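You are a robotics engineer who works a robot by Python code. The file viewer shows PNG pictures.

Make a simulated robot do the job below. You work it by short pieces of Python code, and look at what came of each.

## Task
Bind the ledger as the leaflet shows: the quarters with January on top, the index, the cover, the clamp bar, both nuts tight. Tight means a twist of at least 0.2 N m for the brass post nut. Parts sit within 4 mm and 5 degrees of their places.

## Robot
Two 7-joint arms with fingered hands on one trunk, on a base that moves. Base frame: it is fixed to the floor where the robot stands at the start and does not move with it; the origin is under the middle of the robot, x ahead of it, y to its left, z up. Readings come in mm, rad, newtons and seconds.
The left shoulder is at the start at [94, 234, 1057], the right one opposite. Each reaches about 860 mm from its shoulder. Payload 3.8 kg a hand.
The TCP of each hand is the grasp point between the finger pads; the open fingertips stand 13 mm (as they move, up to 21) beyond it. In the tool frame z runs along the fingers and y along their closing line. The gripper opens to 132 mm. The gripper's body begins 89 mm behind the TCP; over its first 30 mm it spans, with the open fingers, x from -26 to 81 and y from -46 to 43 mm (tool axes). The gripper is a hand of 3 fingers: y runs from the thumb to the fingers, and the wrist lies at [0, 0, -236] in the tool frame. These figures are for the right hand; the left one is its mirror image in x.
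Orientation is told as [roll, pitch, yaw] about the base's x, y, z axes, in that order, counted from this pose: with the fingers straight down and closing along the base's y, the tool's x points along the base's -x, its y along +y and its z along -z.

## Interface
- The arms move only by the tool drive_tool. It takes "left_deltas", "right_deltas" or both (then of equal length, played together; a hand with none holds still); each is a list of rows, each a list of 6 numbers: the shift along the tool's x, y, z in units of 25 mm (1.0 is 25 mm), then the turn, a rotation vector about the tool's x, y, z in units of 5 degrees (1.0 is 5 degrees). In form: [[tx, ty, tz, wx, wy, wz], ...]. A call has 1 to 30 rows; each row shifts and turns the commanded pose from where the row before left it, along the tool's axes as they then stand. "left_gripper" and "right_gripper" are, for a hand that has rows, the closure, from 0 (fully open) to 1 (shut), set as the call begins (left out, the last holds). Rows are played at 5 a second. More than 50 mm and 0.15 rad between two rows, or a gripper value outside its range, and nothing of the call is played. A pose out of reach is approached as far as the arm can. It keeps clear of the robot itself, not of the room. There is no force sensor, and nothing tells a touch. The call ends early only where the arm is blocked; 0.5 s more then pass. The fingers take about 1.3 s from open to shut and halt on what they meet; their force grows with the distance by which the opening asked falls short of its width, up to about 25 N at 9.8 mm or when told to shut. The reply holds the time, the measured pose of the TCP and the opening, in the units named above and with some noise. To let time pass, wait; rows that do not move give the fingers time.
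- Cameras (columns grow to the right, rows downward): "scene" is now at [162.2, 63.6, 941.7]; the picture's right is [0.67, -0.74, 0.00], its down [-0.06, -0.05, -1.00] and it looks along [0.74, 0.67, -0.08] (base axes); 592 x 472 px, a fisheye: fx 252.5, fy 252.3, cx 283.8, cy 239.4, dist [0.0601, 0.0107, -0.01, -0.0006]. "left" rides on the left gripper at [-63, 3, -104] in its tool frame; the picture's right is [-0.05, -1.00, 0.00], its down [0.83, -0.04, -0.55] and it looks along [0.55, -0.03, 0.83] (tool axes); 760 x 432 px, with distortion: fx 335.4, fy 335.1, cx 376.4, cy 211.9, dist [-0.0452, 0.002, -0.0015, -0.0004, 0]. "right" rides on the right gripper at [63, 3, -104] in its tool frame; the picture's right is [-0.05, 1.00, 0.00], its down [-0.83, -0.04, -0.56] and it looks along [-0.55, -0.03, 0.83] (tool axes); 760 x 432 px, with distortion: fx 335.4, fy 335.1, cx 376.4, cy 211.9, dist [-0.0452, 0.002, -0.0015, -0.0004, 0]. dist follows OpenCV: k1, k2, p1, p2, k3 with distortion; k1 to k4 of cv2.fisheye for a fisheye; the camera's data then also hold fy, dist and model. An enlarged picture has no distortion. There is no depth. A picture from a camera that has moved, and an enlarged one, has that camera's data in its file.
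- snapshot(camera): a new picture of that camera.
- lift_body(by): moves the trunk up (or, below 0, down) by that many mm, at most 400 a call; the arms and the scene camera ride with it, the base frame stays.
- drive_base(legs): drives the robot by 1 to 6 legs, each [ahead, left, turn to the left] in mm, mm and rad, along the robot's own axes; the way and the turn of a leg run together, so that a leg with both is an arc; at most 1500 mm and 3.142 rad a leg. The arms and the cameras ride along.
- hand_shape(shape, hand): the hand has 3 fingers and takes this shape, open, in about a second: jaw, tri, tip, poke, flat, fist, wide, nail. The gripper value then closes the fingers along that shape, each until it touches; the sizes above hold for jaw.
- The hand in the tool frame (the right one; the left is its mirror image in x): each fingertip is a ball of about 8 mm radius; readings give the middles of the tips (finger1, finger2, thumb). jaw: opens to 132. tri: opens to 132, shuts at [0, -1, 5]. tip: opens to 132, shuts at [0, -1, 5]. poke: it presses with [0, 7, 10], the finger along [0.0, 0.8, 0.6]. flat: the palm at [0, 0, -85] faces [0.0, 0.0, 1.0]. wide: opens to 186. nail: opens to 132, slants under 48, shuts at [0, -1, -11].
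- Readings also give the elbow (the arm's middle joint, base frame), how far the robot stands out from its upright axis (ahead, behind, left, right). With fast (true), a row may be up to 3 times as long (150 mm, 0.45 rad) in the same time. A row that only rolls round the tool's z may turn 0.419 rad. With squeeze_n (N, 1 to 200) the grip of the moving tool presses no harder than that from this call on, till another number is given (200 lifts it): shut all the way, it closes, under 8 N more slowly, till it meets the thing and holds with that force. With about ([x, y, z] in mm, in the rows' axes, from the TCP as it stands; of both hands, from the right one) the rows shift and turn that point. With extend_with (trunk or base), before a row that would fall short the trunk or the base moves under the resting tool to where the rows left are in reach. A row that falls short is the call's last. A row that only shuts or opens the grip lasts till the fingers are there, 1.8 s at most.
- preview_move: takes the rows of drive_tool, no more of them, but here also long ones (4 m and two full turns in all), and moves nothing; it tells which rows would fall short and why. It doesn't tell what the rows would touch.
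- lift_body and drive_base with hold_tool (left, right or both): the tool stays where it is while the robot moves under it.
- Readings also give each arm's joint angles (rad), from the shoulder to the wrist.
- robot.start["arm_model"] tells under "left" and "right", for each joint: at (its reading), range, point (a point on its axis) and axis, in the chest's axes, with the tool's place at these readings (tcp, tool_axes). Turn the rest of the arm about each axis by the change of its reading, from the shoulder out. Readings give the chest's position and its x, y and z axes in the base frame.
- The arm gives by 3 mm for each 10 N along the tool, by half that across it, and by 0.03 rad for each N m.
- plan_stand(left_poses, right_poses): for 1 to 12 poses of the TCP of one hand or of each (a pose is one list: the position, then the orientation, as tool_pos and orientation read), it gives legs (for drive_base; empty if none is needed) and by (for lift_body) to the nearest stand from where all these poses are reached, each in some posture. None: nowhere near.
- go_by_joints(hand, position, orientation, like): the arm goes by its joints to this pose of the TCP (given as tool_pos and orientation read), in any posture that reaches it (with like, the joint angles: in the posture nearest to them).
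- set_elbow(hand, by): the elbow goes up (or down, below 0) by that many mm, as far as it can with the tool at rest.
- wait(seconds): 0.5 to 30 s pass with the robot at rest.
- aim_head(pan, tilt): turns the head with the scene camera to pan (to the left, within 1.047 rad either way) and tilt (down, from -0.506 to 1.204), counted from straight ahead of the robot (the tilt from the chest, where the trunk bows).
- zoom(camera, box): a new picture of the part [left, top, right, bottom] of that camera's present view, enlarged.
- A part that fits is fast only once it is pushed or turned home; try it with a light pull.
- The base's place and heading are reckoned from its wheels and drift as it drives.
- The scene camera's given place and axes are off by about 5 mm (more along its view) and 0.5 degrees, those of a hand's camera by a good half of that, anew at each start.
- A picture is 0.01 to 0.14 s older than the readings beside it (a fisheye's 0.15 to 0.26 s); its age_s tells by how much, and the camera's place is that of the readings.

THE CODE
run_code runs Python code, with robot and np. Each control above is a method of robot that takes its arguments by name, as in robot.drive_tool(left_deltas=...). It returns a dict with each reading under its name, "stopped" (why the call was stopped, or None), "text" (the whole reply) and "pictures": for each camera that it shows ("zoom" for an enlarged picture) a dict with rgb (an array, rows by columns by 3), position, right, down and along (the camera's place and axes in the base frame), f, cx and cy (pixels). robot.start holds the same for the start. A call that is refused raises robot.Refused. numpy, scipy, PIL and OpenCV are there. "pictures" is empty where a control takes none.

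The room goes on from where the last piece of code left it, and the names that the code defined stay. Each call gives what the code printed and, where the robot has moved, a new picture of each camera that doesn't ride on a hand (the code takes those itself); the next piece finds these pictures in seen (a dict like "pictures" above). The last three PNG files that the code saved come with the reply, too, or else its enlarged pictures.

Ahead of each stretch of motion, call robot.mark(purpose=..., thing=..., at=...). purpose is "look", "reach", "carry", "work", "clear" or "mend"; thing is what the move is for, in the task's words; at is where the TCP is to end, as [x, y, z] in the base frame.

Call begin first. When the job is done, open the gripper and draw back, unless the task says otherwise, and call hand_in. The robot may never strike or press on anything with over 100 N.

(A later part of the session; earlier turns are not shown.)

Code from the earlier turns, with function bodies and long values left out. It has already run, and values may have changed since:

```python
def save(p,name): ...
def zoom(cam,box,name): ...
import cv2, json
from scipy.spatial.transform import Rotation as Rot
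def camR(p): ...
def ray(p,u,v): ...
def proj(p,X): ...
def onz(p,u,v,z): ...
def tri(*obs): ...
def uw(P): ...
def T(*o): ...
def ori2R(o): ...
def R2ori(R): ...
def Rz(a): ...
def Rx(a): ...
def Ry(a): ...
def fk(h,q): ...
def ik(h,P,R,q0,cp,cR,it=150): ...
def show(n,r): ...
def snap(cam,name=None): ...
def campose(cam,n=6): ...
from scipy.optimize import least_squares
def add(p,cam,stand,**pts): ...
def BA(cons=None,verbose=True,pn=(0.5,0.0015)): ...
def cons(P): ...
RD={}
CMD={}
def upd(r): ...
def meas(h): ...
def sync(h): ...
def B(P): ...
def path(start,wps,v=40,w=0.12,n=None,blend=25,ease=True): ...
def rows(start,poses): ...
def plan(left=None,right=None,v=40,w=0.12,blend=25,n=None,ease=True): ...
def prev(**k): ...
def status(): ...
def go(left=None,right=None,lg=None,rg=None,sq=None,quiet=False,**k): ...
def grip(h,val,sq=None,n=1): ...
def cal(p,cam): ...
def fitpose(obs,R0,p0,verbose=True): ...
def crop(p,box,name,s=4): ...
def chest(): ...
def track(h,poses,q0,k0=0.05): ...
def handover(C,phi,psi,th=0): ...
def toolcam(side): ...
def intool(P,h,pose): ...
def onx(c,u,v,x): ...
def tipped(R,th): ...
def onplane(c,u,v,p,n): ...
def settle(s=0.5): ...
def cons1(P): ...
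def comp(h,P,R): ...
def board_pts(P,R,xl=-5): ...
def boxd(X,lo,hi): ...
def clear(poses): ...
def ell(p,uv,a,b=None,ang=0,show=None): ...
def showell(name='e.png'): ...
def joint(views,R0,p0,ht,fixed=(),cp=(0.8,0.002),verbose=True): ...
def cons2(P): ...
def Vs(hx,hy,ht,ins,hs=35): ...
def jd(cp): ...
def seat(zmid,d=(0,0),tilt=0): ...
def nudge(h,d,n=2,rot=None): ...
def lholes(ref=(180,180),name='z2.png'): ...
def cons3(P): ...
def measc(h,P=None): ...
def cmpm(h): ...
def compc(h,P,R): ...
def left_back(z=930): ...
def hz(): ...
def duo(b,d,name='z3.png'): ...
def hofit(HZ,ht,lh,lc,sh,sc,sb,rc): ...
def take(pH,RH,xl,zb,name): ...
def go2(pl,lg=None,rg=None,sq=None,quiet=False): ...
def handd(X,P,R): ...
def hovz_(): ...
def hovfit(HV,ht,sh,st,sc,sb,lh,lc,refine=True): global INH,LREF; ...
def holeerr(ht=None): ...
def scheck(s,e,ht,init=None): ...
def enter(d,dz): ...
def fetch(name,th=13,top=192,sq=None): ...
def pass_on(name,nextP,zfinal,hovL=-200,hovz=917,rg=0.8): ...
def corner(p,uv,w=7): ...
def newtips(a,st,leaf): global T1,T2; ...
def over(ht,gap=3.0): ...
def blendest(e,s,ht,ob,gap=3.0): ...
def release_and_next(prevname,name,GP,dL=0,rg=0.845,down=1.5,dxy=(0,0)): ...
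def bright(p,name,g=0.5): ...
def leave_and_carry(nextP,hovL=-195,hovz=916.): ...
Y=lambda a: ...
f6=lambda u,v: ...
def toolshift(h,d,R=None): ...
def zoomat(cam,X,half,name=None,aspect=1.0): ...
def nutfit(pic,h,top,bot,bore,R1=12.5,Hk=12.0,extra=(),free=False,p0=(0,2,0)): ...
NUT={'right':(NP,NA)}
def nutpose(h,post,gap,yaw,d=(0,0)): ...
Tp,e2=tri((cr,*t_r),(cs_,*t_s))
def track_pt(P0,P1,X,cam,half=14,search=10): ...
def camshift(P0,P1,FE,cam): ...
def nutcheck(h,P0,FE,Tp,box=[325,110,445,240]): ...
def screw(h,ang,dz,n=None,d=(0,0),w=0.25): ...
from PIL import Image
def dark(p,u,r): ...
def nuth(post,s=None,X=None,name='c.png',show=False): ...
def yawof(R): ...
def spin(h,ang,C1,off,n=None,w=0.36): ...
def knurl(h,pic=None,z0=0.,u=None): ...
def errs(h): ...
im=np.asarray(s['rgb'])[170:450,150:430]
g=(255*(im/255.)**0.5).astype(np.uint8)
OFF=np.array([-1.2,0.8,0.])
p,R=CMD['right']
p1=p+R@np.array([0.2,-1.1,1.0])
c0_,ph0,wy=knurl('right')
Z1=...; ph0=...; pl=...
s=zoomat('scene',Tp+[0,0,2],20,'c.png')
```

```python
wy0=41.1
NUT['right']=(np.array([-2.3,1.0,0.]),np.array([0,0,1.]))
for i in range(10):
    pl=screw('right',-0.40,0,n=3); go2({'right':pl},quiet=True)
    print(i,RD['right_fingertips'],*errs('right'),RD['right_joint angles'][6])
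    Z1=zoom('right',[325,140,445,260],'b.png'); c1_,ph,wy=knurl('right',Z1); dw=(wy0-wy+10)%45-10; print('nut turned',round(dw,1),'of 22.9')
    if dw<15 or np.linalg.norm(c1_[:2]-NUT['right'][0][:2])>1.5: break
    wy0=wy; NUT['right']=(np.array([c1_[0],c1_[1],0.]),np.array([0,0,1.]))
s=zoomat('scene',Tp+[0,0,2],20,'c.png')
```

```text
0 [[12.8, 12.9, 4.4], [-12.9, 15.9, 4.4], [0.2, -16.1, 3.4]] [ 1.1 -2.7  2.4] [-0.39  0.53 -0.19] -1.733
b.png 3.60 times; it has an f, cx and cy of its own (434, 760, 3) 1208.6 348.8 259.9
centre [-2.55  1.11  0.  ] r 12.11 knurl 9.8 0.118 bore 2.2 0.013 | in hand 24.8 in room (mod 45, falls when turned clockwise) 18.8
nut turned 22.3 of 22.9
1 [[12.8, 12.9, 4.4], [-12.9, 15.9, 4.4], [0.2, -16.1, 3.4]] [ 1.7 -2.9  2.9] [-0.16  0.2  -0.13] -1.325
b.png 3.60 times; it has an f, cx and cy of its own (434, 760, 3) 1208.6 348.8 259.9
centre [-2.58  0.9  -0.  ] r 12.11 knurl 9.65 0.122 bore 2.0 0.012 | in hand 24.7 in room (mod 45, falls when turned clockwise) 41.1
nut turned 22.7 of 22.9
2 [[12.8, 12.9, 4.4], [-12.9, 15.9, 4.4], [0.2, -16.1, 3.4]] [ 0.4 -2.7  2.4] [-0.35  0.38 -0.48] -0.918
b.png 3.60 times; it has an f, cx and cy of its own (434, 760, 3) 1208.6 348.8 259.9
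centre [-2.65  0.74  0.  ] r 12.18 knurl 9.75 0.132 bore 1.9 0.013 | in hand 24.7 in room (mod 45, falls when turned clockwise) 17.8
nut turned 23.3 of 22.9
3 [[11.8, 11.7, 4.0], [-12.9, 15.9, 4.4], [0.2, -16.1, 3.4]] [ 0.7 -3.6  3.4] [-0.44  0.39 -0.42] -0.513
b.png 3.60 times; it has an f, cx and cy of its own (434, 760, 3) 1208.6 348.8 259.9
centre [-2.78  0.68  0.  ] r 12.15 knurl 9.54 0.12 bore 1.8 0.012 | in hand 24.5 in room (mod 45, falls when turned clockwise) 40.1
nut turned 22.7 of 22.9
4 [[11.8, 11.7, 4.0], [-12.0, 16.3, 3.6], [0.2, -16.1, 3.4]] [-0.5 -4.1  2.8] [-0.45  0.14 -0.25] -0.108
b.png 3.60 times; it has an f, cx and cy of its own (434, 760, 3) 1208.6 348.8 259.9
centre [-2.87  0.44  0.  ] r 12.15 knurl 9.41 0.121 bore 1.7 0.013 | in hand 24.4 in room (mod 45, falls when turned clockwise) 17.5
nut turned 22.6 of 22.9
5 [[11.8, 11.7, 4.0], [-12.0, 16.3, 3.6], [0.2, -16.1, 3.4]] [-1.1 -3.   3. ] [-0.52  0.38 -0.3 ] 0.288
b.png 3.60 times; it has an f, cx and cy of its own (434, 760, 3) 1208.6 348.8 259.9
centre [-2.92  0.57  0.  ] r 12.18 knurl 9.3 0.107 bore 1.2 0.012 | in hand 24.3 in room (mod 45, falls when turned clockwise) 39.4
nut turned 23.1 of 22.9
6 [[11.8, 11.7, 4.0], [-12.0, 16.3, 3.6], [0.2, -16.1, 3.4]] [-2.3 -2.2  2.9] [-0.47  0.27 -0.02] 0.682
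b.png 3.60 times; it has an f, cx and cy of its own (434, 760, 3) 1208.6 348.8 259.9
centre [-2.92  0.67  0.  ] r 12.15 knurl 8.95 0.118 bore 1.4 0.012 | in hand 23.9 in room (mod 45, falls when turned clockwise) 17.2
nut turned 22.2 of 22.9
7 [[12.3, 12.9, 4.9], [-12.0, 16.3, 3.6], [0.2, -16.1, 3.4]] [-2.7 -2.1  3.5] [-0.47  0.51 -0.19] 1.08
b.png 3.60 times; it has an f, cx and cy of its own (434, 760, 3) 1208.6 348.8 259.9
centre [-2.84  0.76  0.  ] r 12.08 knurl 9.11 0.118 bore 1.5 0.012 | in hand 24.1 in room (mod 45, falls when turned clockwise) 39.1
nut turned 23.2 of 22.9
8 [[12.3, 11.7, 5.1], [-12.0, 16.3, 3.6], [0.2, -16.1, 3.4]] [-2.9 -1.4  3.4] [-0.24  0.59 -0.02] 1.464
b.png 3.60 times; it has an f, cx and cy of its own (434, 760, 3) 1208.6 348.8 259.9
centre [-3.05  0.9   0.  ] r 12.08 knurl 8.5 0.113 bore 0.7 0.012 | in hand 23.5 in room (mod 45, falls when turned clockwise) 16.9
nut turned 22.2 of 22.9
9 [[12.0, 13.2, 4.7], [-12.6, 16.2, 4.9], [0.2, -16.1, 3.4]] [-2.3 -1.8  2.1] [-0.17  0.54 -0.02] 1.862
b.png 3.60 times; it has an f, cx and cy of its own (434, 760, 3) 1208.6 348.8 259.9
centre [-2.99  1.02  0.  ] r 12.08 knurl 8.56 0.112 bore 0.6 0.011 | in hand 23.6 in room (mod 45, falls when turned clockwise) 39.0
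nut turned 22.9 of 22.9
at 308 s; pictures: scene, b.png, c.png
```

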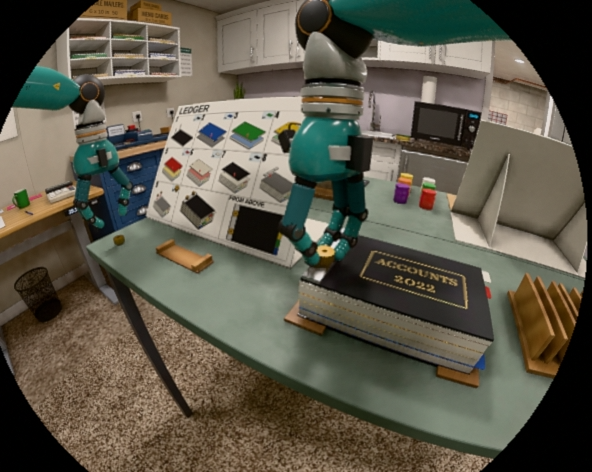

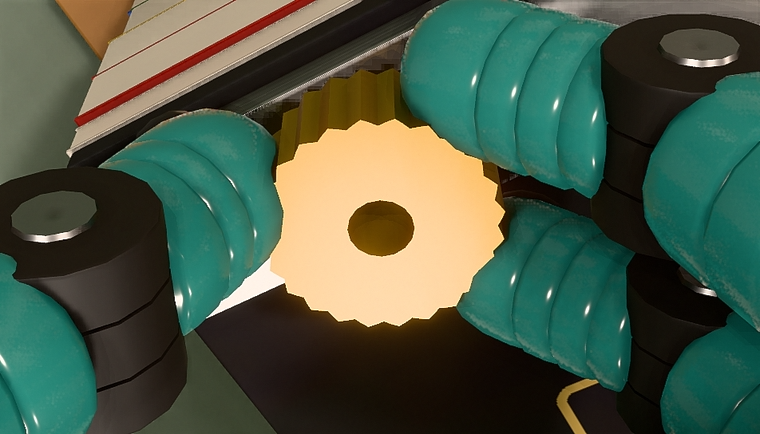

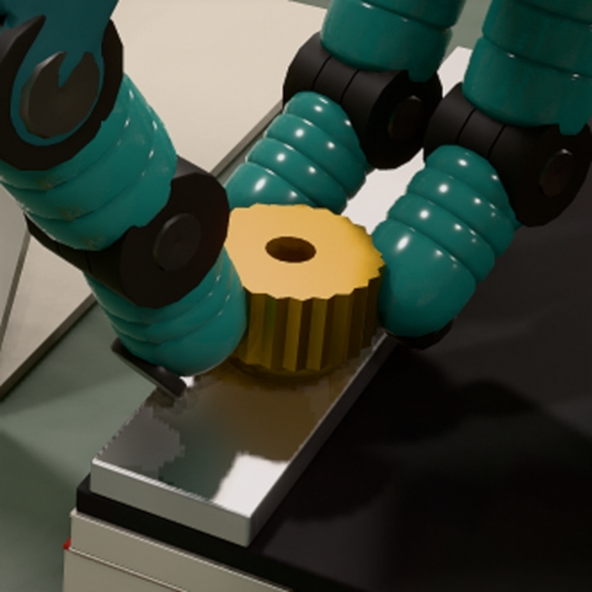

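```python
h1=nuth(Tp,s)
im=np.asarray(s['rgb'])[170:450,150:430]; g=(255*(im/255.)**0.5).astype(np.uint8); Image.fromarray(g).resize((1120,1120),Image.BICUBIC).save('d.png')
print(CMD['right'][0]+CMD['right'][1]@NUT['right'][0])
z=zoom('right',[330,100,460,175],'a.png')
z=zoom('scene',[140,95,330,270],'b.png')
```

```text
ref shifts [[-8.2, -13.2], [-10.5, -12.8], [-8.5, -14.0], [-1.0, -5.2]] nut top [435.39 -69.97 907.77]
[438.502 -67.061 902.85 ]
a.png 5.73 times; it has an f, cx and cy of its own (434, 760, 3) 1922.8 272.0 645.9
b.png 2.61 times; it has an f, cx and cy of its own (592, 592, 3) 659.7 458.0 481.9
at 308 s; pictures: d.png, a.png, b.png
```

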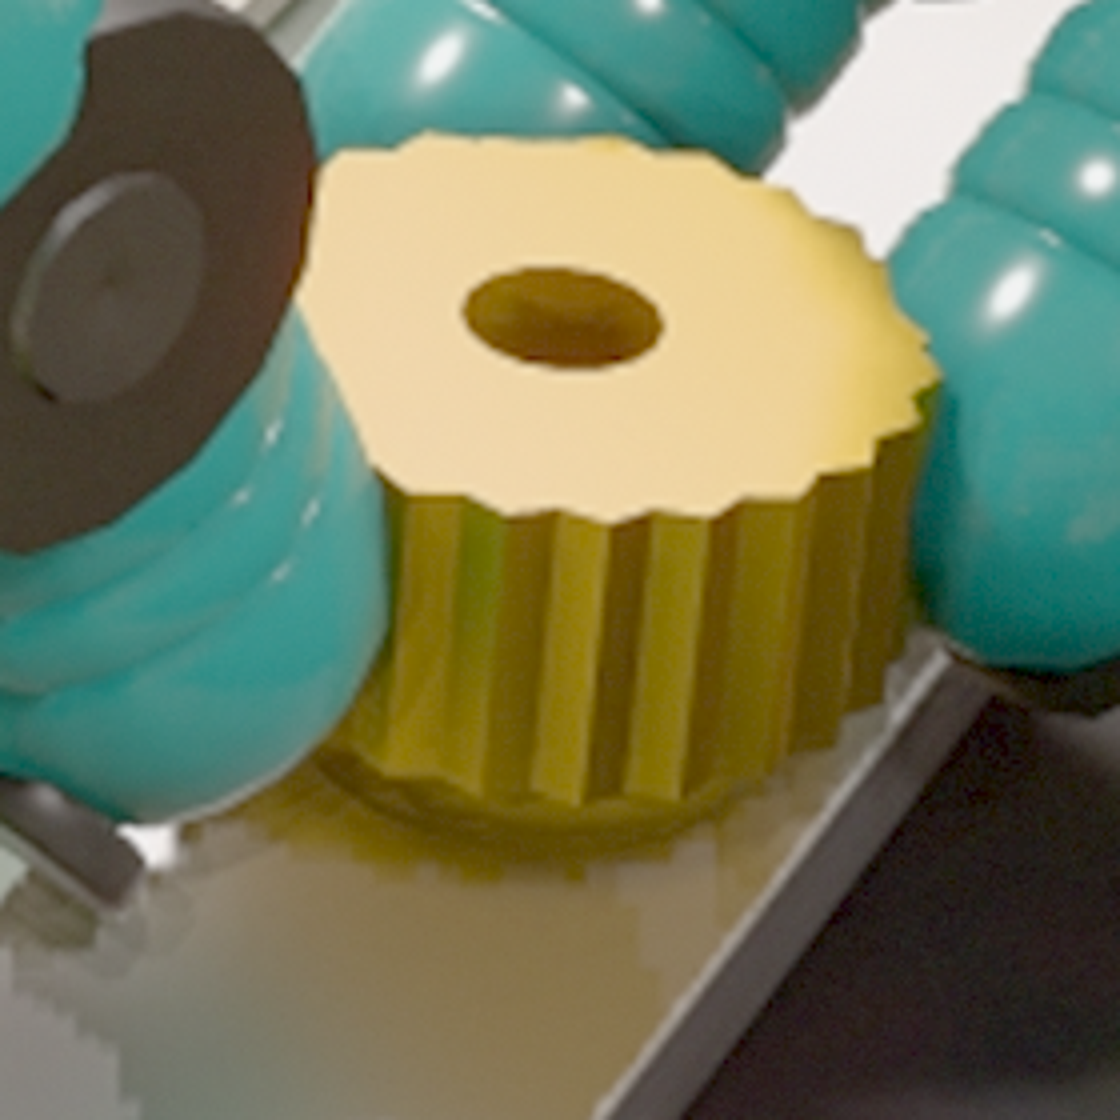

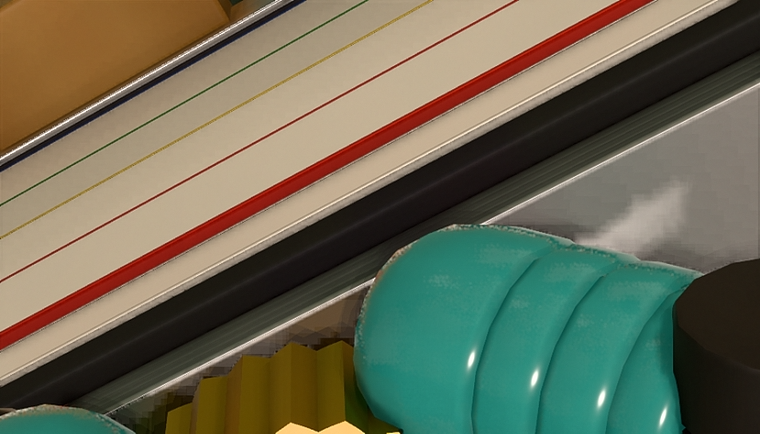

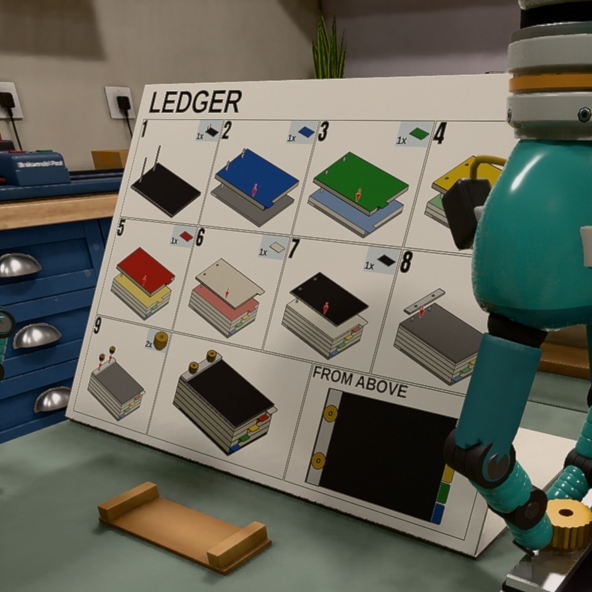

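```python
wy0=39.0
robot.mark(purpose='work',thing='brass post nut on the near post (tighten)',at=B(CMD['right'][0]))
for i in range(2):
    pl=screw('right',-0.50,0.2,n=3,d=(-0.4,-0.6)); go2({'right':pl},quiet=True)
    print(i,RD['right_fingertips'],*errs('right'),RD['right_joint angles'][6])
    Z1=zoom('right',[325,140,445,260],'b.png'); c1_,ph,wy=knurl('right',Z1); dw=(wy0-wy+10)%45-10; print('nut turned',round(dw,1),'of 28.6')
    if dw<20 or np.linalg.norm(c1_[:2]-NUT['right'][0][:2])>1.5: break
    wy0=wy; NUT['right']=(np.array([c1_[0],c1_[1],0.]),np.array([0,0,1.]))
s=zoomat('scene',Tp+[0,0,2],20,'c.png'); h1=nuth(Tp,s)
im=np.asarray(s['rgb'])[170:450,150:430]; g=(255*(im/255.)**0.5).astype(np.uint8); Image.fromarray(g).resize((1120,1120),Image.BICUBIC).save('d.png')
```

```text
0 [[12.0, 13.2, 4.7], [-12.4, 17.0, 5.6], [0.2, -16.1, 3.4]] [-1.6 -0.4  2. ] [-0.11  0.27 -0.48] 2.37
b.png 3.60 times; it has an f, cx and cy of its own (434, 760, 3) 1208.6 348.8 259.9
centre [-2.54  1.1   0.  ] r 12.05 knurl 8.7 0.121 bore 1.1 0.013 | in hand 23.7 in room (mod 45, falls when turned clockwise) 9.8
nut turned 29.2 of 28.6
1 [[12.0, 13.2, 4.7], [-11.3, 15.9, 4.1], [0.2, -16.1, 3.4]] [-1.5  1.   2.5] [-0.13  0.22 -0.19] 2.861
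b.png 3.60 times; it has an f, cx and cy of its own (434, 760, 3) 1208.6 348.8 259.9
centre [-2.68  1.02  0.  ] r 12.08 knurl 8.13 0.093 bore 0.5 0.012 | in hand 23.1 in room (mod 45, falls when turned clockwise) 26.8
nut turned 28.0 of 28.6
ref shifts [[-8.2, -12.5], [-10.2, -12.5], [-8.8, -13.0], [0.0, -5.2], [1.2, -0.8]] nut top [435.31 -69.74 908.21]
at 310 s; pictures: scene, b.png, c.png, d.png
```

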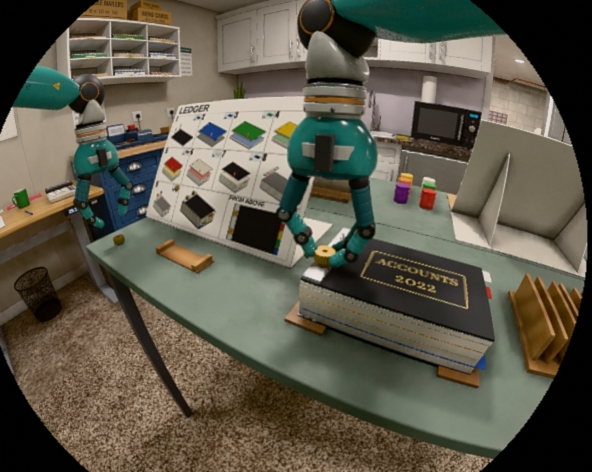

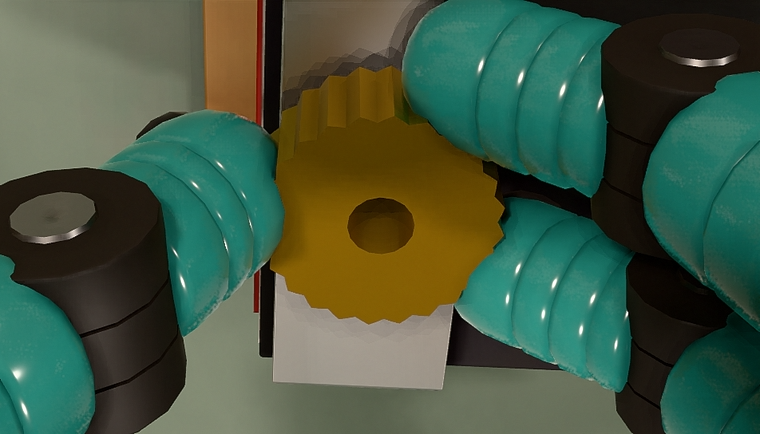

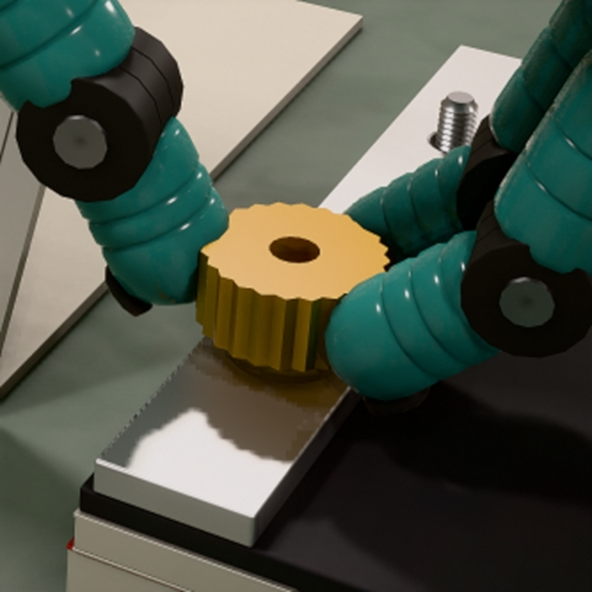

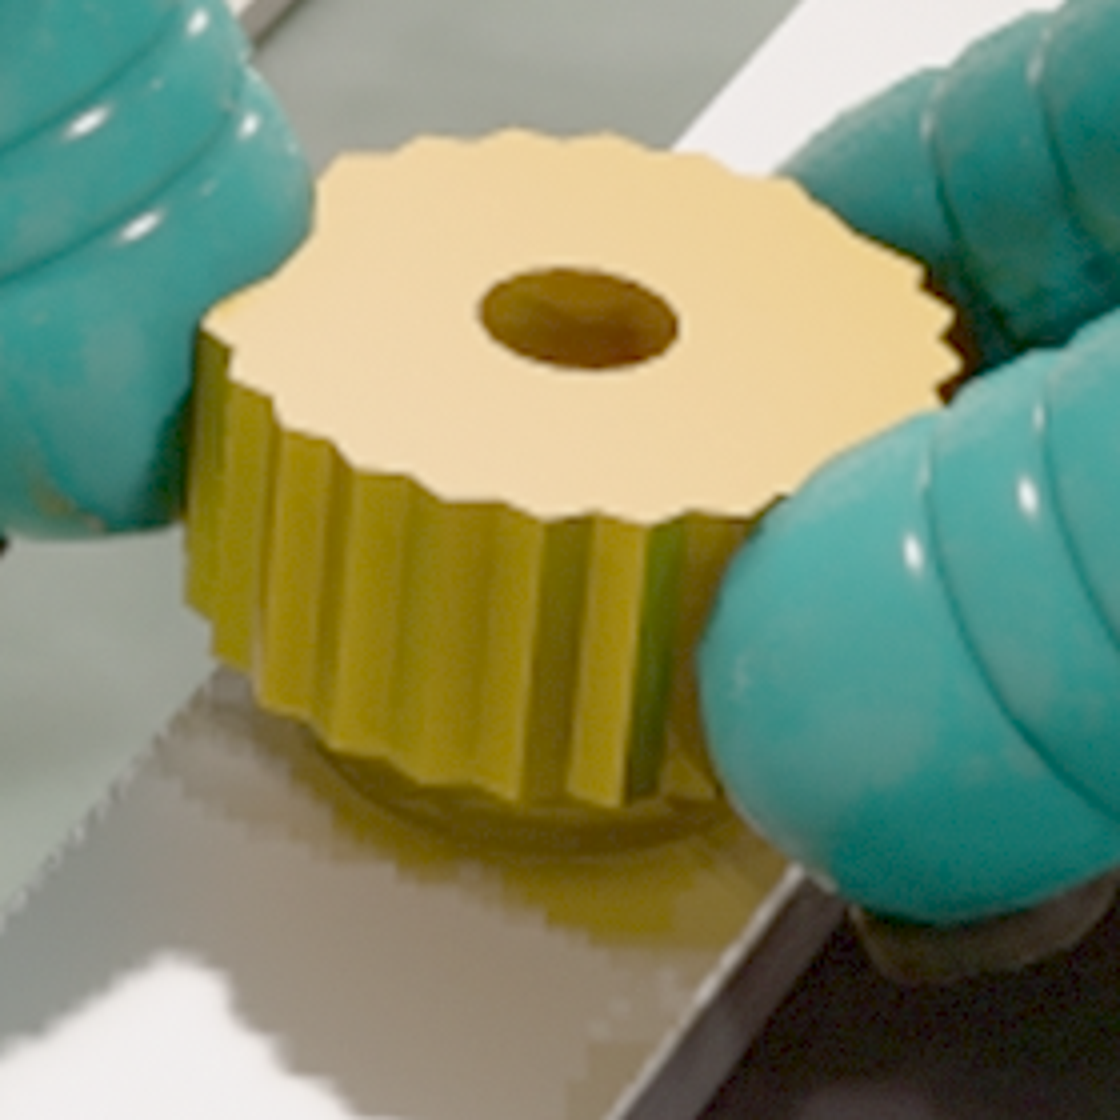

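```python
print(CMD['right'][0]+CMD['right'][1]@NUT['right'][0])
OFF=np.array([-1.8,0.8,0.])
pl=[CMD['right']]+spin('right',5.62,[438.3,-68.0,903.4],OFF)
robot.mark(purpose='work',thing='brass post nut on the near post (new grip)',at=B(pl[-1][0]))
go2({'right':pl},rg=0.70); print(RD['right_fingertips'])
Z1=zoom('right',[325,140,445,260],'b.png'); knurl('right',Z1); s=zoomat('scene',Tp+[0,0,2],20,'c.png')
```

```text
[437.978 -68.012 903.25 ]
t 314.6 rows 18
left [376.8 357.9 888.3] err [-3.2 -0.1  3.3] [ 0.4  -0.06  0.29] open 42.9 q [0.742, 1.665, -0.859, 1.583, -1.454, 1.269, 0.11]
right [439.1 -69.4 905. ] err [-1.1 -1.1  1.6] [-0.4   0.33 -0.06] open 40.5 q [1.737, 0.208, -1.417, 1.216, 1.606, -1.436, -2.751]
[[12.1, 28.8, 4.8], [-11.7, 28.4, 4.5], [0.4, -28.9, 4.5]]
b.png 3.60 times; it has an f, cx and cy of its own (434, 760, 3) 1208.6 348.8 259.9
centre [-1.09 -1.21 -0.  ] r 12.05 knurl 0.14 0.145 bore 7.5 0.013 | in hand 30.1 in room (mod 45, falls when turned clockwise) 26.9
at 315 s; pictures: scene, b.png, c.png
```

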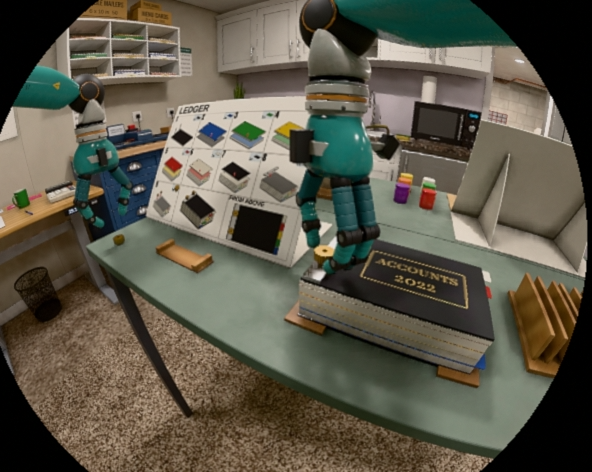

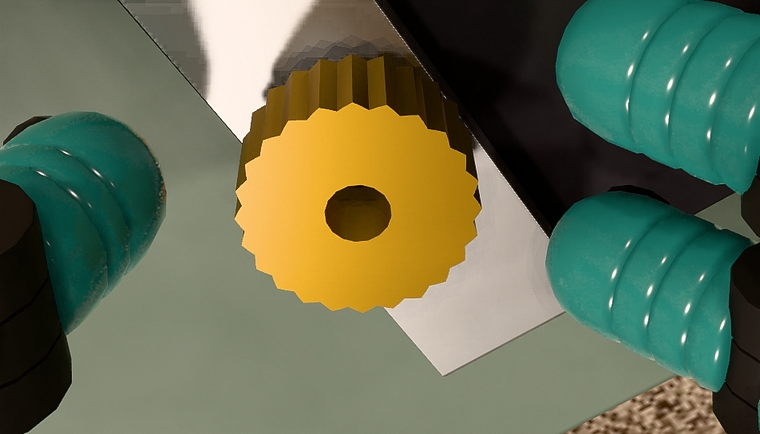

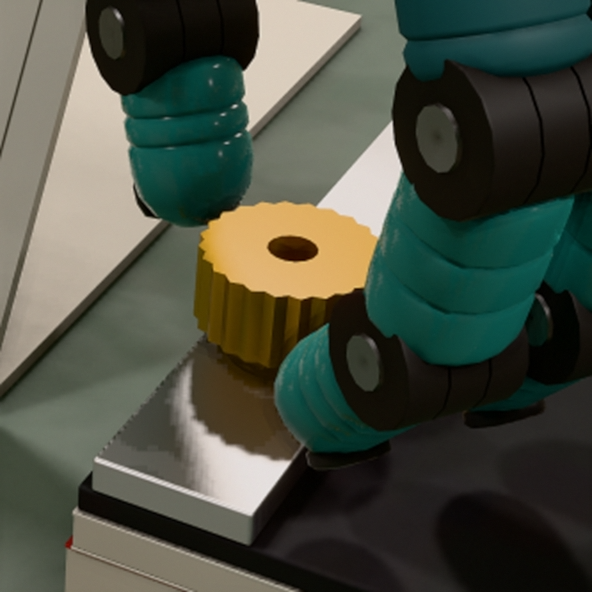

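```python
p,R=CMD['right']; p1=p+R@np.array([0.4,-1.9,-0.2])
robot.mark(purpose='work',thing='brass post nut on the near post (tighten)',at=B(p1))
go2({'right':[(p1,R)]*6},rg=1.0,sq=200,quiet=True); print(RD['right_fingertips'],*errs('right'))
c0_,ph0,wy0=knurl('right')
NUT['right']=(np.array([c0_[0]-0.3,c0_[1]+0.3,0.]),np.array([0,0,1.]))
for i in range(9):
    pl=screw('right',-0.60,-0.03,n=3); go2({'right':pl},quiet=True)
    print(i,RD['right_fingertips'],*errs('right'),RD['right_joint angles'][6])
    Z1=zoom('right',[325,140,445,260],'b.png'); c1_,ph,wy=knurl('right',Z1); dw=(wy0-wy+6)%45-6; print('nut turned',round(dw,1),'of 34.4')
    if dw<24 or np.linalg.norm(c1_[:2]-NUT['right'][0][:2])>2: break
    wy0=wy; NUT['right']=(np.array([c1_[0],c1_[1],0.]),np.array([0,0,1.]))
s=zoomat('scene',Tp+[0,0,2],20,'c.png')
```

```text
[[11.6, 12.0, 3.8], [-11.9, 17.1, 5.7], [0.0, -16.0, 3.5]] [-2.2 -1.2  3.1] [-0.32  0.35 -0.29]
centre [-2.44  1.3   0.  ] r 11.83 knurl 0.99 0.106 bore 9.0 0.012 | in hand 31.0 in room (mod 45, falls when turned clockwise) 25.9
0 [[11.6, 12.0, 3.8], [-11.9, 17.1, 5.7], [0.0, -16.0, 3.5]] [-0.9 -1.4  3.6] [-0.07  0.16 -0.36] -2.145
b.png 3.60 times; it has an f, cx and cy of its own (434, 760, 3) 1208.6 348.8 259.9
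centre [-2.43  1.21  0.  ] r 11.85 knurl 1.05 0.092 bore 9.1 0.01 | in hand 31.1 in room (mod 45, falls when turned clockwise) 36.5
nut turned 34.4 of 34.4
1 [[11.6, 12.0, 3.8], [-11.2, 16.3, 4.0], [0.0, -16.0, 3.5]] [-0.1 -2.5  3.9] [-0.11  0.32 -0.88] -1.534
b.png 3.60 times; it has an f, cx and cy of its own (434, 760, 3) 1208.6 348.8 259.9
centre [-2.4   1.21  0.  ] r 11.85 knurl 1.14 0.102 bore 9.7 0.012 | in hand 31.1 in room (mod 45, falls when turned clockwise) 1.6
nut turned 34.9 of 34.4
2 [[11.6, 12.0, 3.8], [-11.2, 16.3, 4.0], [0.0, -16.0, 3.5]] [-2.4 -1.6  3.7] [-0.08  0.24 -0.36] -0.934
b.png 3.60 times; it has an f, cx and cy of its own (434, 760, 3) 1208.6 348.8 259.9
centre [-2.16  1.04  0.  ] r 11.85 knurl 1.39 0.067 bore 9.3 0.011 | in hand 31.4 in room (mod 45, falls when turned clockwise) 12.3
nut turned 34.3 of 34.4
3 [[12.8, 11.1, 4.3], [-11.2, 16.3, 4.0], [0.0, -16.0, 3.5]] [-2.  -2.4  3.8] [-0.23  0.31 -0.59] -0.325
b.png 3.60 times; it has an f, cx and cy of its own (434, 760, 3) 1208.6 348.8 259.9
centre [-2.37  1.    0.  ] r 11.92 knurl 1.16 0.071 bore 8.9 0.012 | in hand 31.2 in room (mod 45, falls when turned clockwise) 22.9
nut turned 34.4 of 34.4
4 [[12.8, 11.1, 4.3], [-11.2, 16.3, 4.0], [0.0, -16.0, 3.5]] [-3.8 -1.8  4.1] [-0.28  0.07 -0.42] 0.276
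b.png 3.60 times; it has an f, cx and cy of its own (434, 760, 3) 1208.6 348.8 259.9
centre [-2.39  0.72  0.  ] r 11.85 knurl 0.78 0.082 bore 8.6 0.012 | in hand 30.8 in room (mod 45, falls when turned clockwise) 34.0
nut turned 33.9 of 34.4
5 [[12.8, 11.1, 4.3], [-11.2, 16.3, 4.0], [0.0, -16.0, 3.5]] [-2.4 -1.4  2.8] [-0.36  0.38 -0.3 ] 0.862
b.png 3.60 times; it has an f, cx and cy of its own (434, 760, 3) 1208.6 348.8 259.9
centre [-2.42  0.72  0.  ] r 11.82 knurl 14.45 0.063 bore 7.2 0.014 | in hand 29.4 in room (mod 45, falls when turned clockwise) 1.1
nut turned 32.9 of 34.4
6 [[11.7, 7.5, 3.2], [-12.0, 17.9, 4.9], [-0.2, -15.2, 2.9]] [-3.7  1.9  4.1] [ 0.31  0.38 -0.19] 1.456
b.png 3.60 times; it has an f, cx and cy of its own (434, 760, 3) 1208.6 348.8 259.9
centre [-4.53  1.18  0.  ] r 11.85 knurl 0.78 0.105 bore 15.3 0.012 | in hand 15.8 in room (mod 45, falls when turned clockwise) 25.6
nut turned 20.5 of 34.4
at 323 s; pictures: scene, b.png, c.png
```

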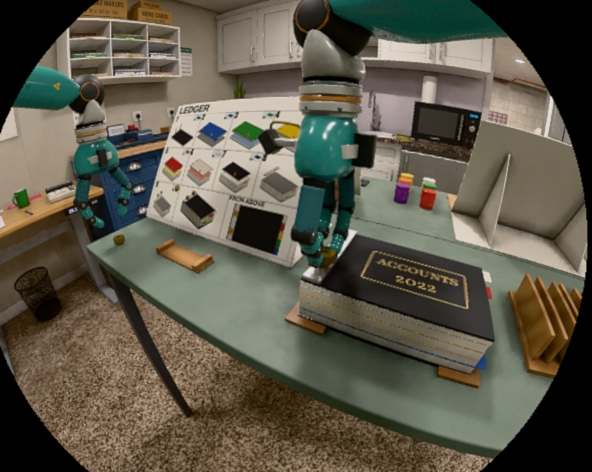

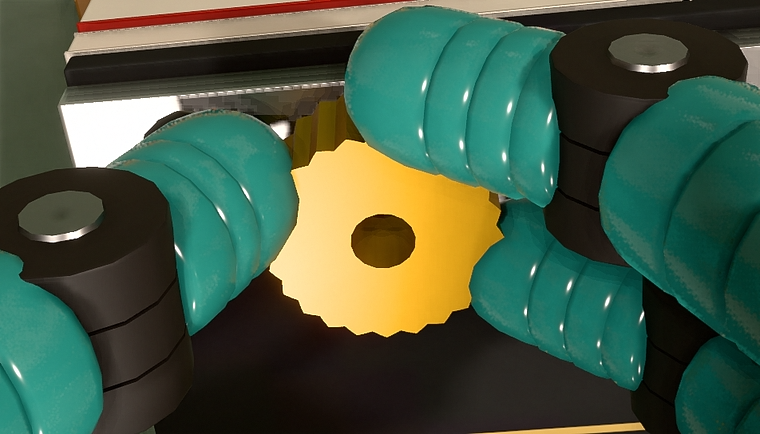

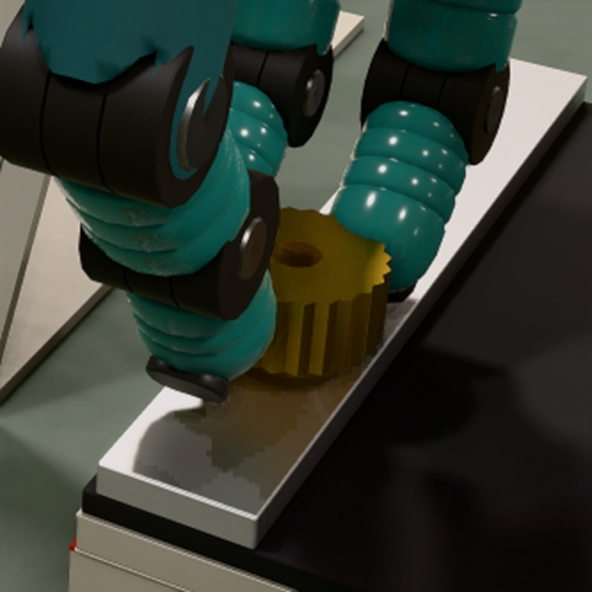

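```python
NUT['right']=(np.array([-4.5,1.2,0.]),np.array([0,0,1.])); print(CMD['right'][0]+CMD['right'][1]@NUT['right'][0])
wy0=25.6
pl=screw('right',-0.30,0,n=3,d=(-1.8,1.6)); go2({'right':pl},quiet=True)
print(RD['right_fingertips'],*errs('right'),RD['right_joint angles'][6])
Z1=zoom('right',[325,140,445,260],'b.png'); c1_,ph,wy=knurl('right',Z1); dw=(wy0-wy+6)%45-6; print('nut turned',round(dw,1),'of 17.2')
s=zoomat('scene',Tp+[0,0,2],20,'c.png')
```

```text
[439.342 -69.631 903.39 ]
[[11.7, 7.5, 3.2], [-11.7, 19.2, 5.0], [0.4, -13.8, 3.3]] [-1.8  0.7  4.2] [ 0.01  0.18 -0.02] 1.752
b.png 3.60 times; it has an f, cx and cy of its own (434, 760, 3) 1208.6 348.8 259.9
centre [-4.71  1.88  0.  ] r 11.72 knurl 11.91 0.058 bore 11.1 0.012 | in hand 11.9 in room (mod 45, falls when turned clockwise) 12.4
nut turned 13.2 of 17.2
at 324 s; pictures: scene, b.png, c.png
```

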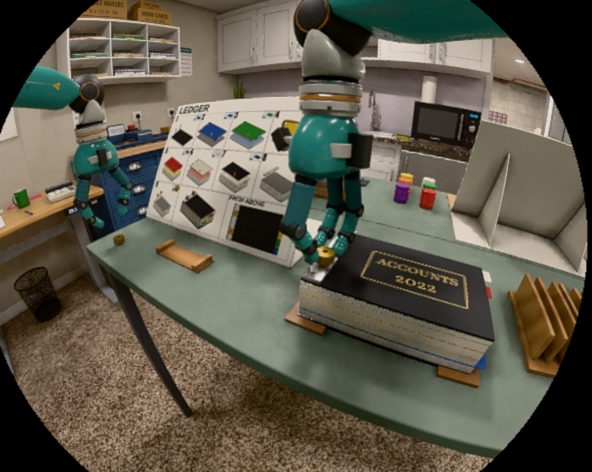

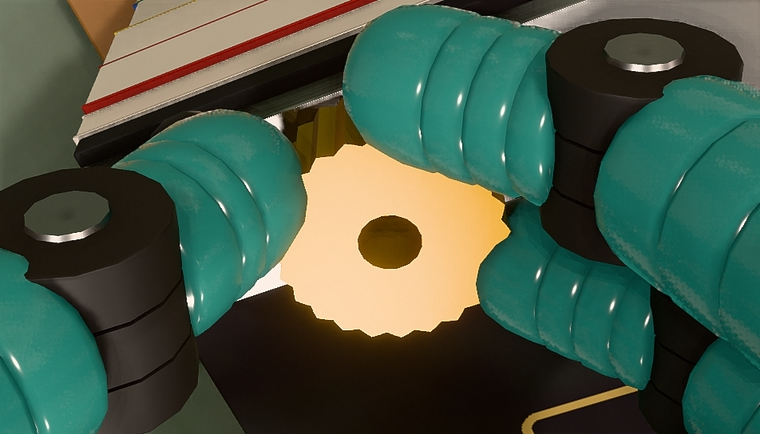

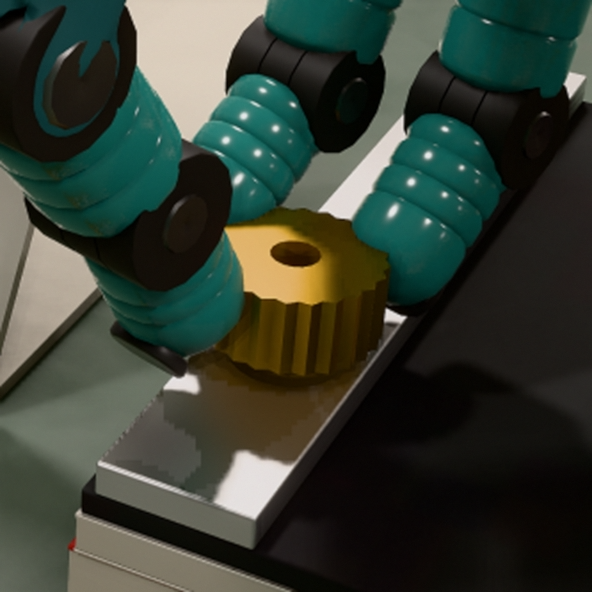

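```python
wy0=wy; NUT['right']=(np.array([c1_[0],c1_[1],0.]),np.array([0,0,1.]))
for i in range(3):
    pl=screw('right',-0.36,-0.2,n=3); go2({'right':pl},quiet=True)
    print(i,RD['right_fingertips'],*errs('right'),RD['right_joint angles'][6])
    Z1=zoom('right',[325,140,445,260],'b.png'); c1_,ph,wy=knurl('right',Z1); dw=(wy0-wy+10)%45-10; print('nut turned',round(dw,1),'of 20.6')
    wy0=wy
    if dw<6 or np.linalg.norm(c1_[:2]-NUT['right'][0][:2])>1.5: break
    NUT['right']=(np.array([c1_[0],c1_[1],0.]),np.array([0,0,1.]))
s=zoomat('scene',Tp+[0,0,2],20,'c.png')
```

```text
0 [[11.9, 6.2, 3.3], [-11.7, 19.2, 5.0], [0.4, -13.8, 3.3]] [-0.3  1.2  5. ] [ 0.07  0.25 -0.13] 2.1
b.png 3.60 times; it has an f, cx and cy of its own (434, 760, 3) 1208.6 348.8 259.9
centre [-5.06  1.9   0.  ] r 11.72 knurl 9.26 0.042 bore 9.3 0.01 | in hand 9.3 in room (mod 45, falls when turned clockwise) 39.4
nut turned 18.1 of 20.6
1 [[11.6, -2.8, -2.1], [-11.4, 19.9, 5.6], [-0.1, -13.4, 1.8]] [0.3 2.4 3.2] [-0.15  0.05 -0.42] 2.457
b.png 3.60 times; it has an f, cx and cy of its own (434, 760, 3) 1208.6 348.8 259.9
centre [-8.47  1.66  0.  ] r 11.78 knurl 10.17 0.085 bore 17.3 0.013 | in hand 40.2 in room (mod 45, falls when turned clockwise) 32.6
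nut turned 6.8 of 20.6
at 326 s; pictures: scene, b.png, c.png
```

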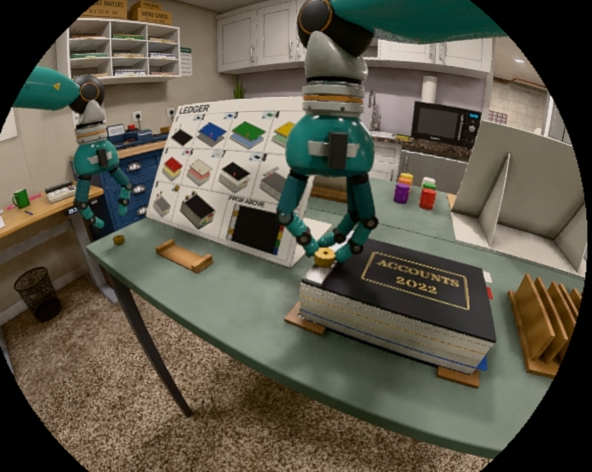

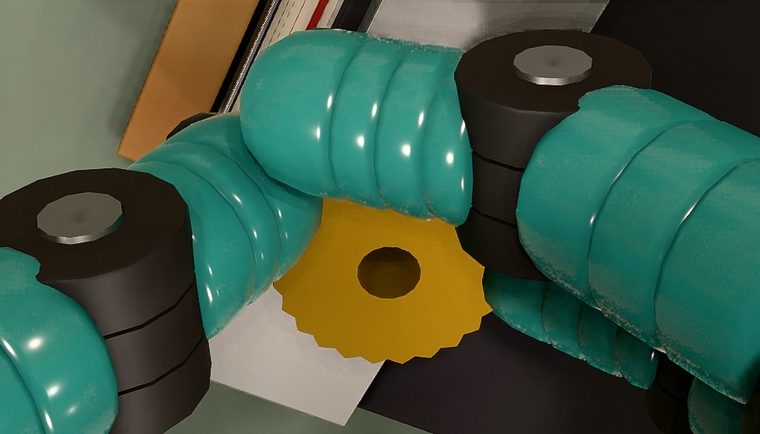

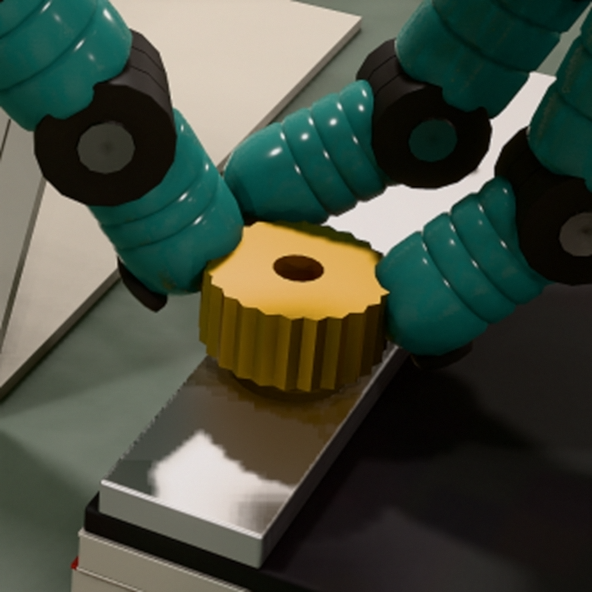

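```python
print(CMD['right'][0]+CMD['right'][1]@np.array([-8.47,1.66,0]))
OFF=np.array([1.0,0.8,0.])
pl=[CMD['right']]*2+spin('right',2.45,[435.8,-68.6,902.4],OFF)
robot.mark(purpose='work',thing='brass post nut on the near post (new grip)',at=B(pl[-1][0]))
go2({'right':pl},rg=0.70); print(RD['right_fingertips'])
Z1=zoom('right',[325,140,445,260],'b.png'); knurl('right',Z1); s=zoomat('scene',Tp+[0,0,2],20,'c.png')
```

```text
[434.764 -70.137 902.99 ]
t 329.5 rows 10
left [376.4 357.4 888.3] err [-3.6 -0.6  3.3] [ 0.4  -0.06  0.29] open 42.9 q [0.742, 1.665, -0.859, 1.585, -1.454, 1.269, 0.11]
right [435.2 -70.3 909.1] err [-1.4 -0.8  6.7] [-0.18  0.27 -0.19] open 39.1 q [1.754, 0.223, -1.445, 1.251, 1.628, -1.412, 0.038]
[[12.0, 27.7, 5.9], [-11.9, 28.4, 6.7], [-0.3, -29.1, 4.1]]
b.png 3.60 times; it has an f, cx and cy of its own (434, 760, 3) 1208.6 348.8 259.9
centre [ 0.63 -0.31  0.  ] r 11.95 knurl 14.65 0.151 bore 22.4 0.013 | in hand 44.6 in room (mod 45, falls when turned clockwise) 33.7
at 329 s; pictures: scene, b.png, c.png
```

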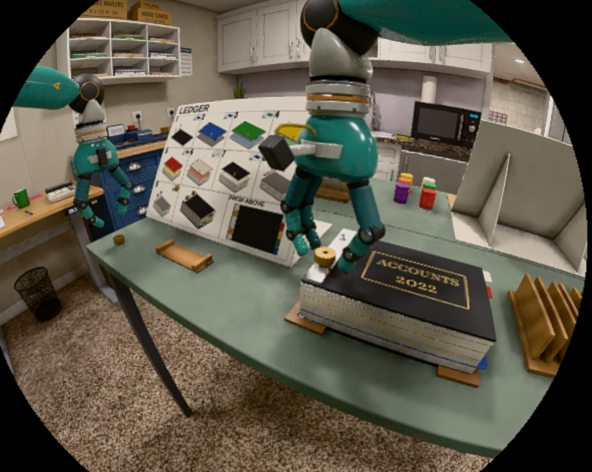

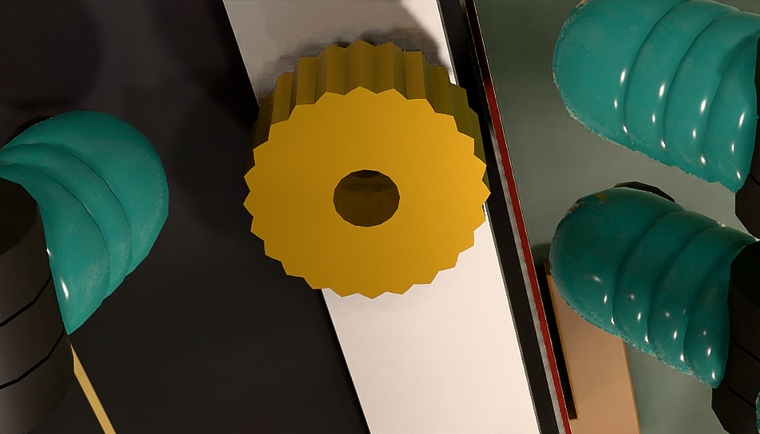

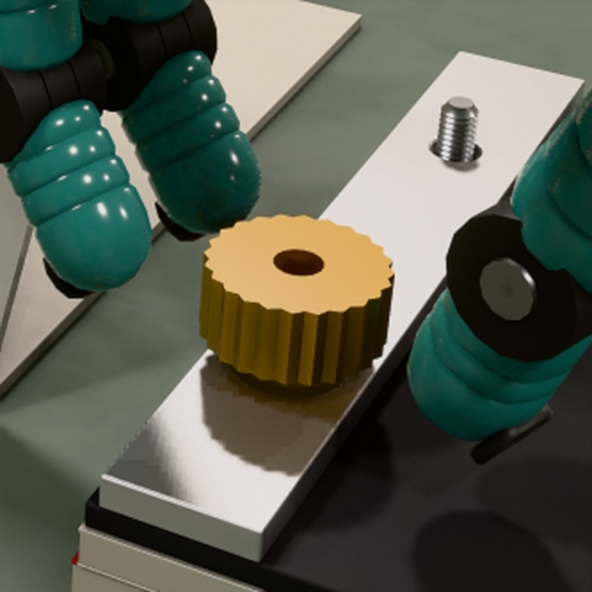

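```python
p,R=CMD['right']; p1=p+R@np.array([-1.1,-1.0,1.3])
robot.mark(purpose='work',thing='brass post nut on the near post (tighten)',at=B(p1))
go2({'right':[(p1,R)]*7},rg=1.0,sq=200,quiet=True); print(RD['right_fingertips'],*errs('right'))
c0_,ph0,wy0=knurl('right')
NUT['right']=(np.array([c0_[0],c0_[1],0.]),np.array([0,0,1.]))
for i in range(6):
    pl=screw('right',-0.42,-0.1,n=3); go2({'right':pl},quiet=True)
    print(i,RD['right_fingertips'],*errs('right'),RD['right_joint angles'][6])
    Z1=zoom('right',[325,140,445,260],'b.png'); c1_,ph,wy=knurl('right',Z1); dw=(wy0-wy+10)%45-10; print('nut turned',round(dw,1),'of 24.1')
    wy0=wy
    if dw<8 or np.linalg.norm(c1_[:2]-NUT['right'][0][:2])>2.5: break
    NUT['right']=(np.array([c1_[0],c1_[1],0.]),np.array([0,0,1.]))
s=zoomat('scene',Tp+[0,0,2],20,'c.png')
```

```text
[[12.1, 16.6, 4.9], [-11.0, 12.5, 5.4], [-0.6, -16.5, 3.2]] [-0.5 -1.4  2.3] [-0.07  0.25 -0.19]
centre [0.82 0.88 0.  ] r 12.18 knurl 0.25 0.14 bore 0.5 0.012 | in hand 0.3 in room (mod 45, falls when turned clockwise) 33.0
0 [[12.1, 16.6, 4.9], [-12.8, 11.6, 4.5], [-0.6, -16.5, 3.2]] [-0.  -1.5  2.7] [-0.15 -0.11 -0.13] 0.461
b.png 3.60 times; it has an f, cx and cy of its own (434, 760, 3) 1208.6 348.8 259.9
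centre [1.91 0.3  0.  ] r 12.11 knurl 7.37 0.101 bore 22.2 0.011 | in hand 22.4 in room (mod 45, falls when turned clockwise) 31.8
nut turned 1.1 of 24.1
at 332 s; pictures: scene, b.png, c.png
```

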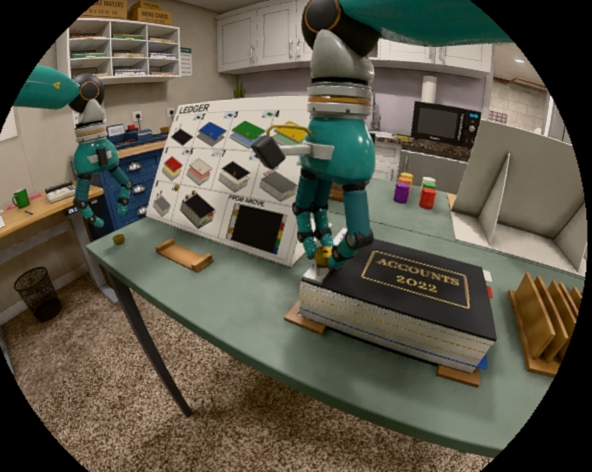

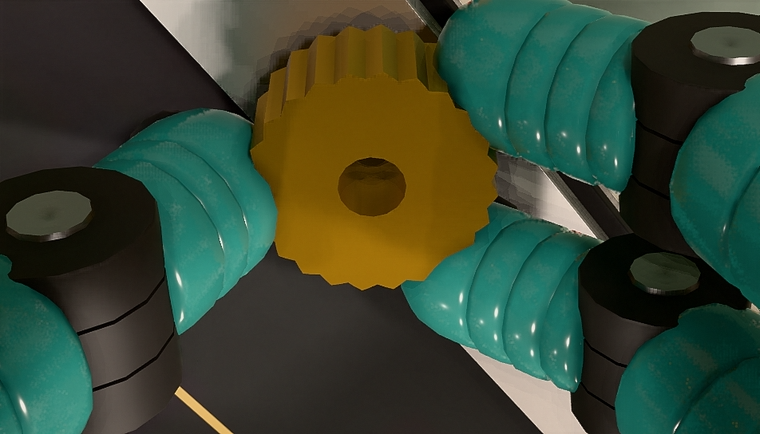

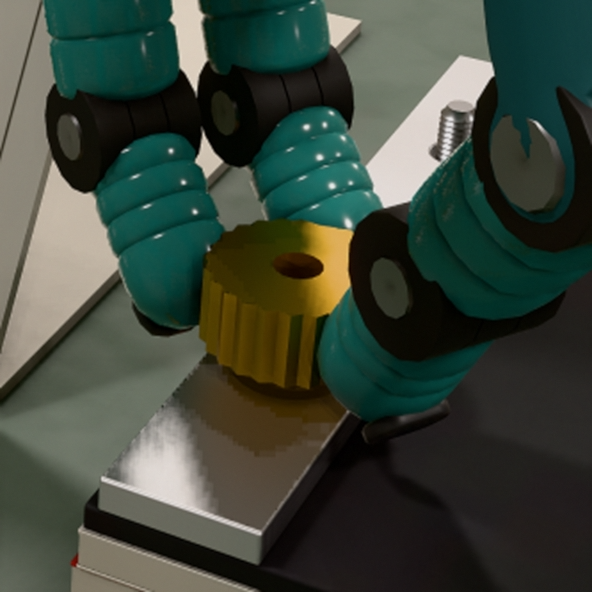

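```python
PA=snap('right','a.png'); print(RD['right_joint angles'],RD['right_orientation'])
robot.mark(purpose='clear',thing='brass post nut on the near post',at=B(CMD['right'][0]))
r=grip('right',0.70); print(RD['right_joint angles'],RD['right_orientation'])
PB=snap('right','b.png'); knurl('right')
def relmove(PA,PB,h,pts):
    """pts: (pixel in PA, height of that feature); gives the camera's shift and turn between the two pictures"""
    cA=cal(PA,h); gA=cv2.cvtColor(np.asarray(PA['rgb']).astype(np.uint8),cv2.COLOR_RGB2GRAY); gB=cv2.cvtColor(np.asarray(PB['rgb']).astype(np.uint8),cv2.COLOR_RGB2GRAY)
    p0=np.array([p for p,z in pts],np.float32).reshape(-1,1,2); p1,st,er=cv2.calcOpticalFlowPyrLK(gA,gB,p0,None,winSize=(21,21),maxLevel=2)
    X=np.array([onz(cA,*p,z) for p,z in pts]); print(np.c_[p0[:,0],(p1-p0)[:,0],er].round(2))
    def f(x):
        d=dict(cA); d['position']=cA['position']+x[:3]; d['right'],d['down'],d['along']=(Rot.from_rotvec(x[3:]).as_matrix()@camR(cA)).T
        return (proj(d,X)-p1[:,0]).ravel()
    s_=least_squares(f,np.zeros(6),x_scale=[1,1,1,.005,.005,.005],loss='soft_l1',f_scale=0.3); print('shift',s_.x[:3].round(2),'turn deg',np.degrees(s_.x[3:]).round(3),'rms',np.sqrt((s_.fun**2).mean()).round(2))
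```

```text
[1.763, 0.23, -1.463, 1.257, 1.637, -1.396, 0.461] [-0.001, -0.003, 0.134]
right opening 40.9 [[11.5, 28.3, 5.2], [-11.8, 28.1, 4.9], [0.6, -29.1, 3.8]] None
[1.765, 0.227, -1.463, 1.253, 1.639, -1.398, 0.463] [-0.004, 0.001, 0.128]
centre [ 1.24 -0.34  0.  ] r 12.18 knurl 6.07 0.155 bore 21.3 0.01 | in hand 21.1 in room (mod 45, falls when turned clockwise) 33.0
at 334 s; pictures: scene, a.png, b.png
```

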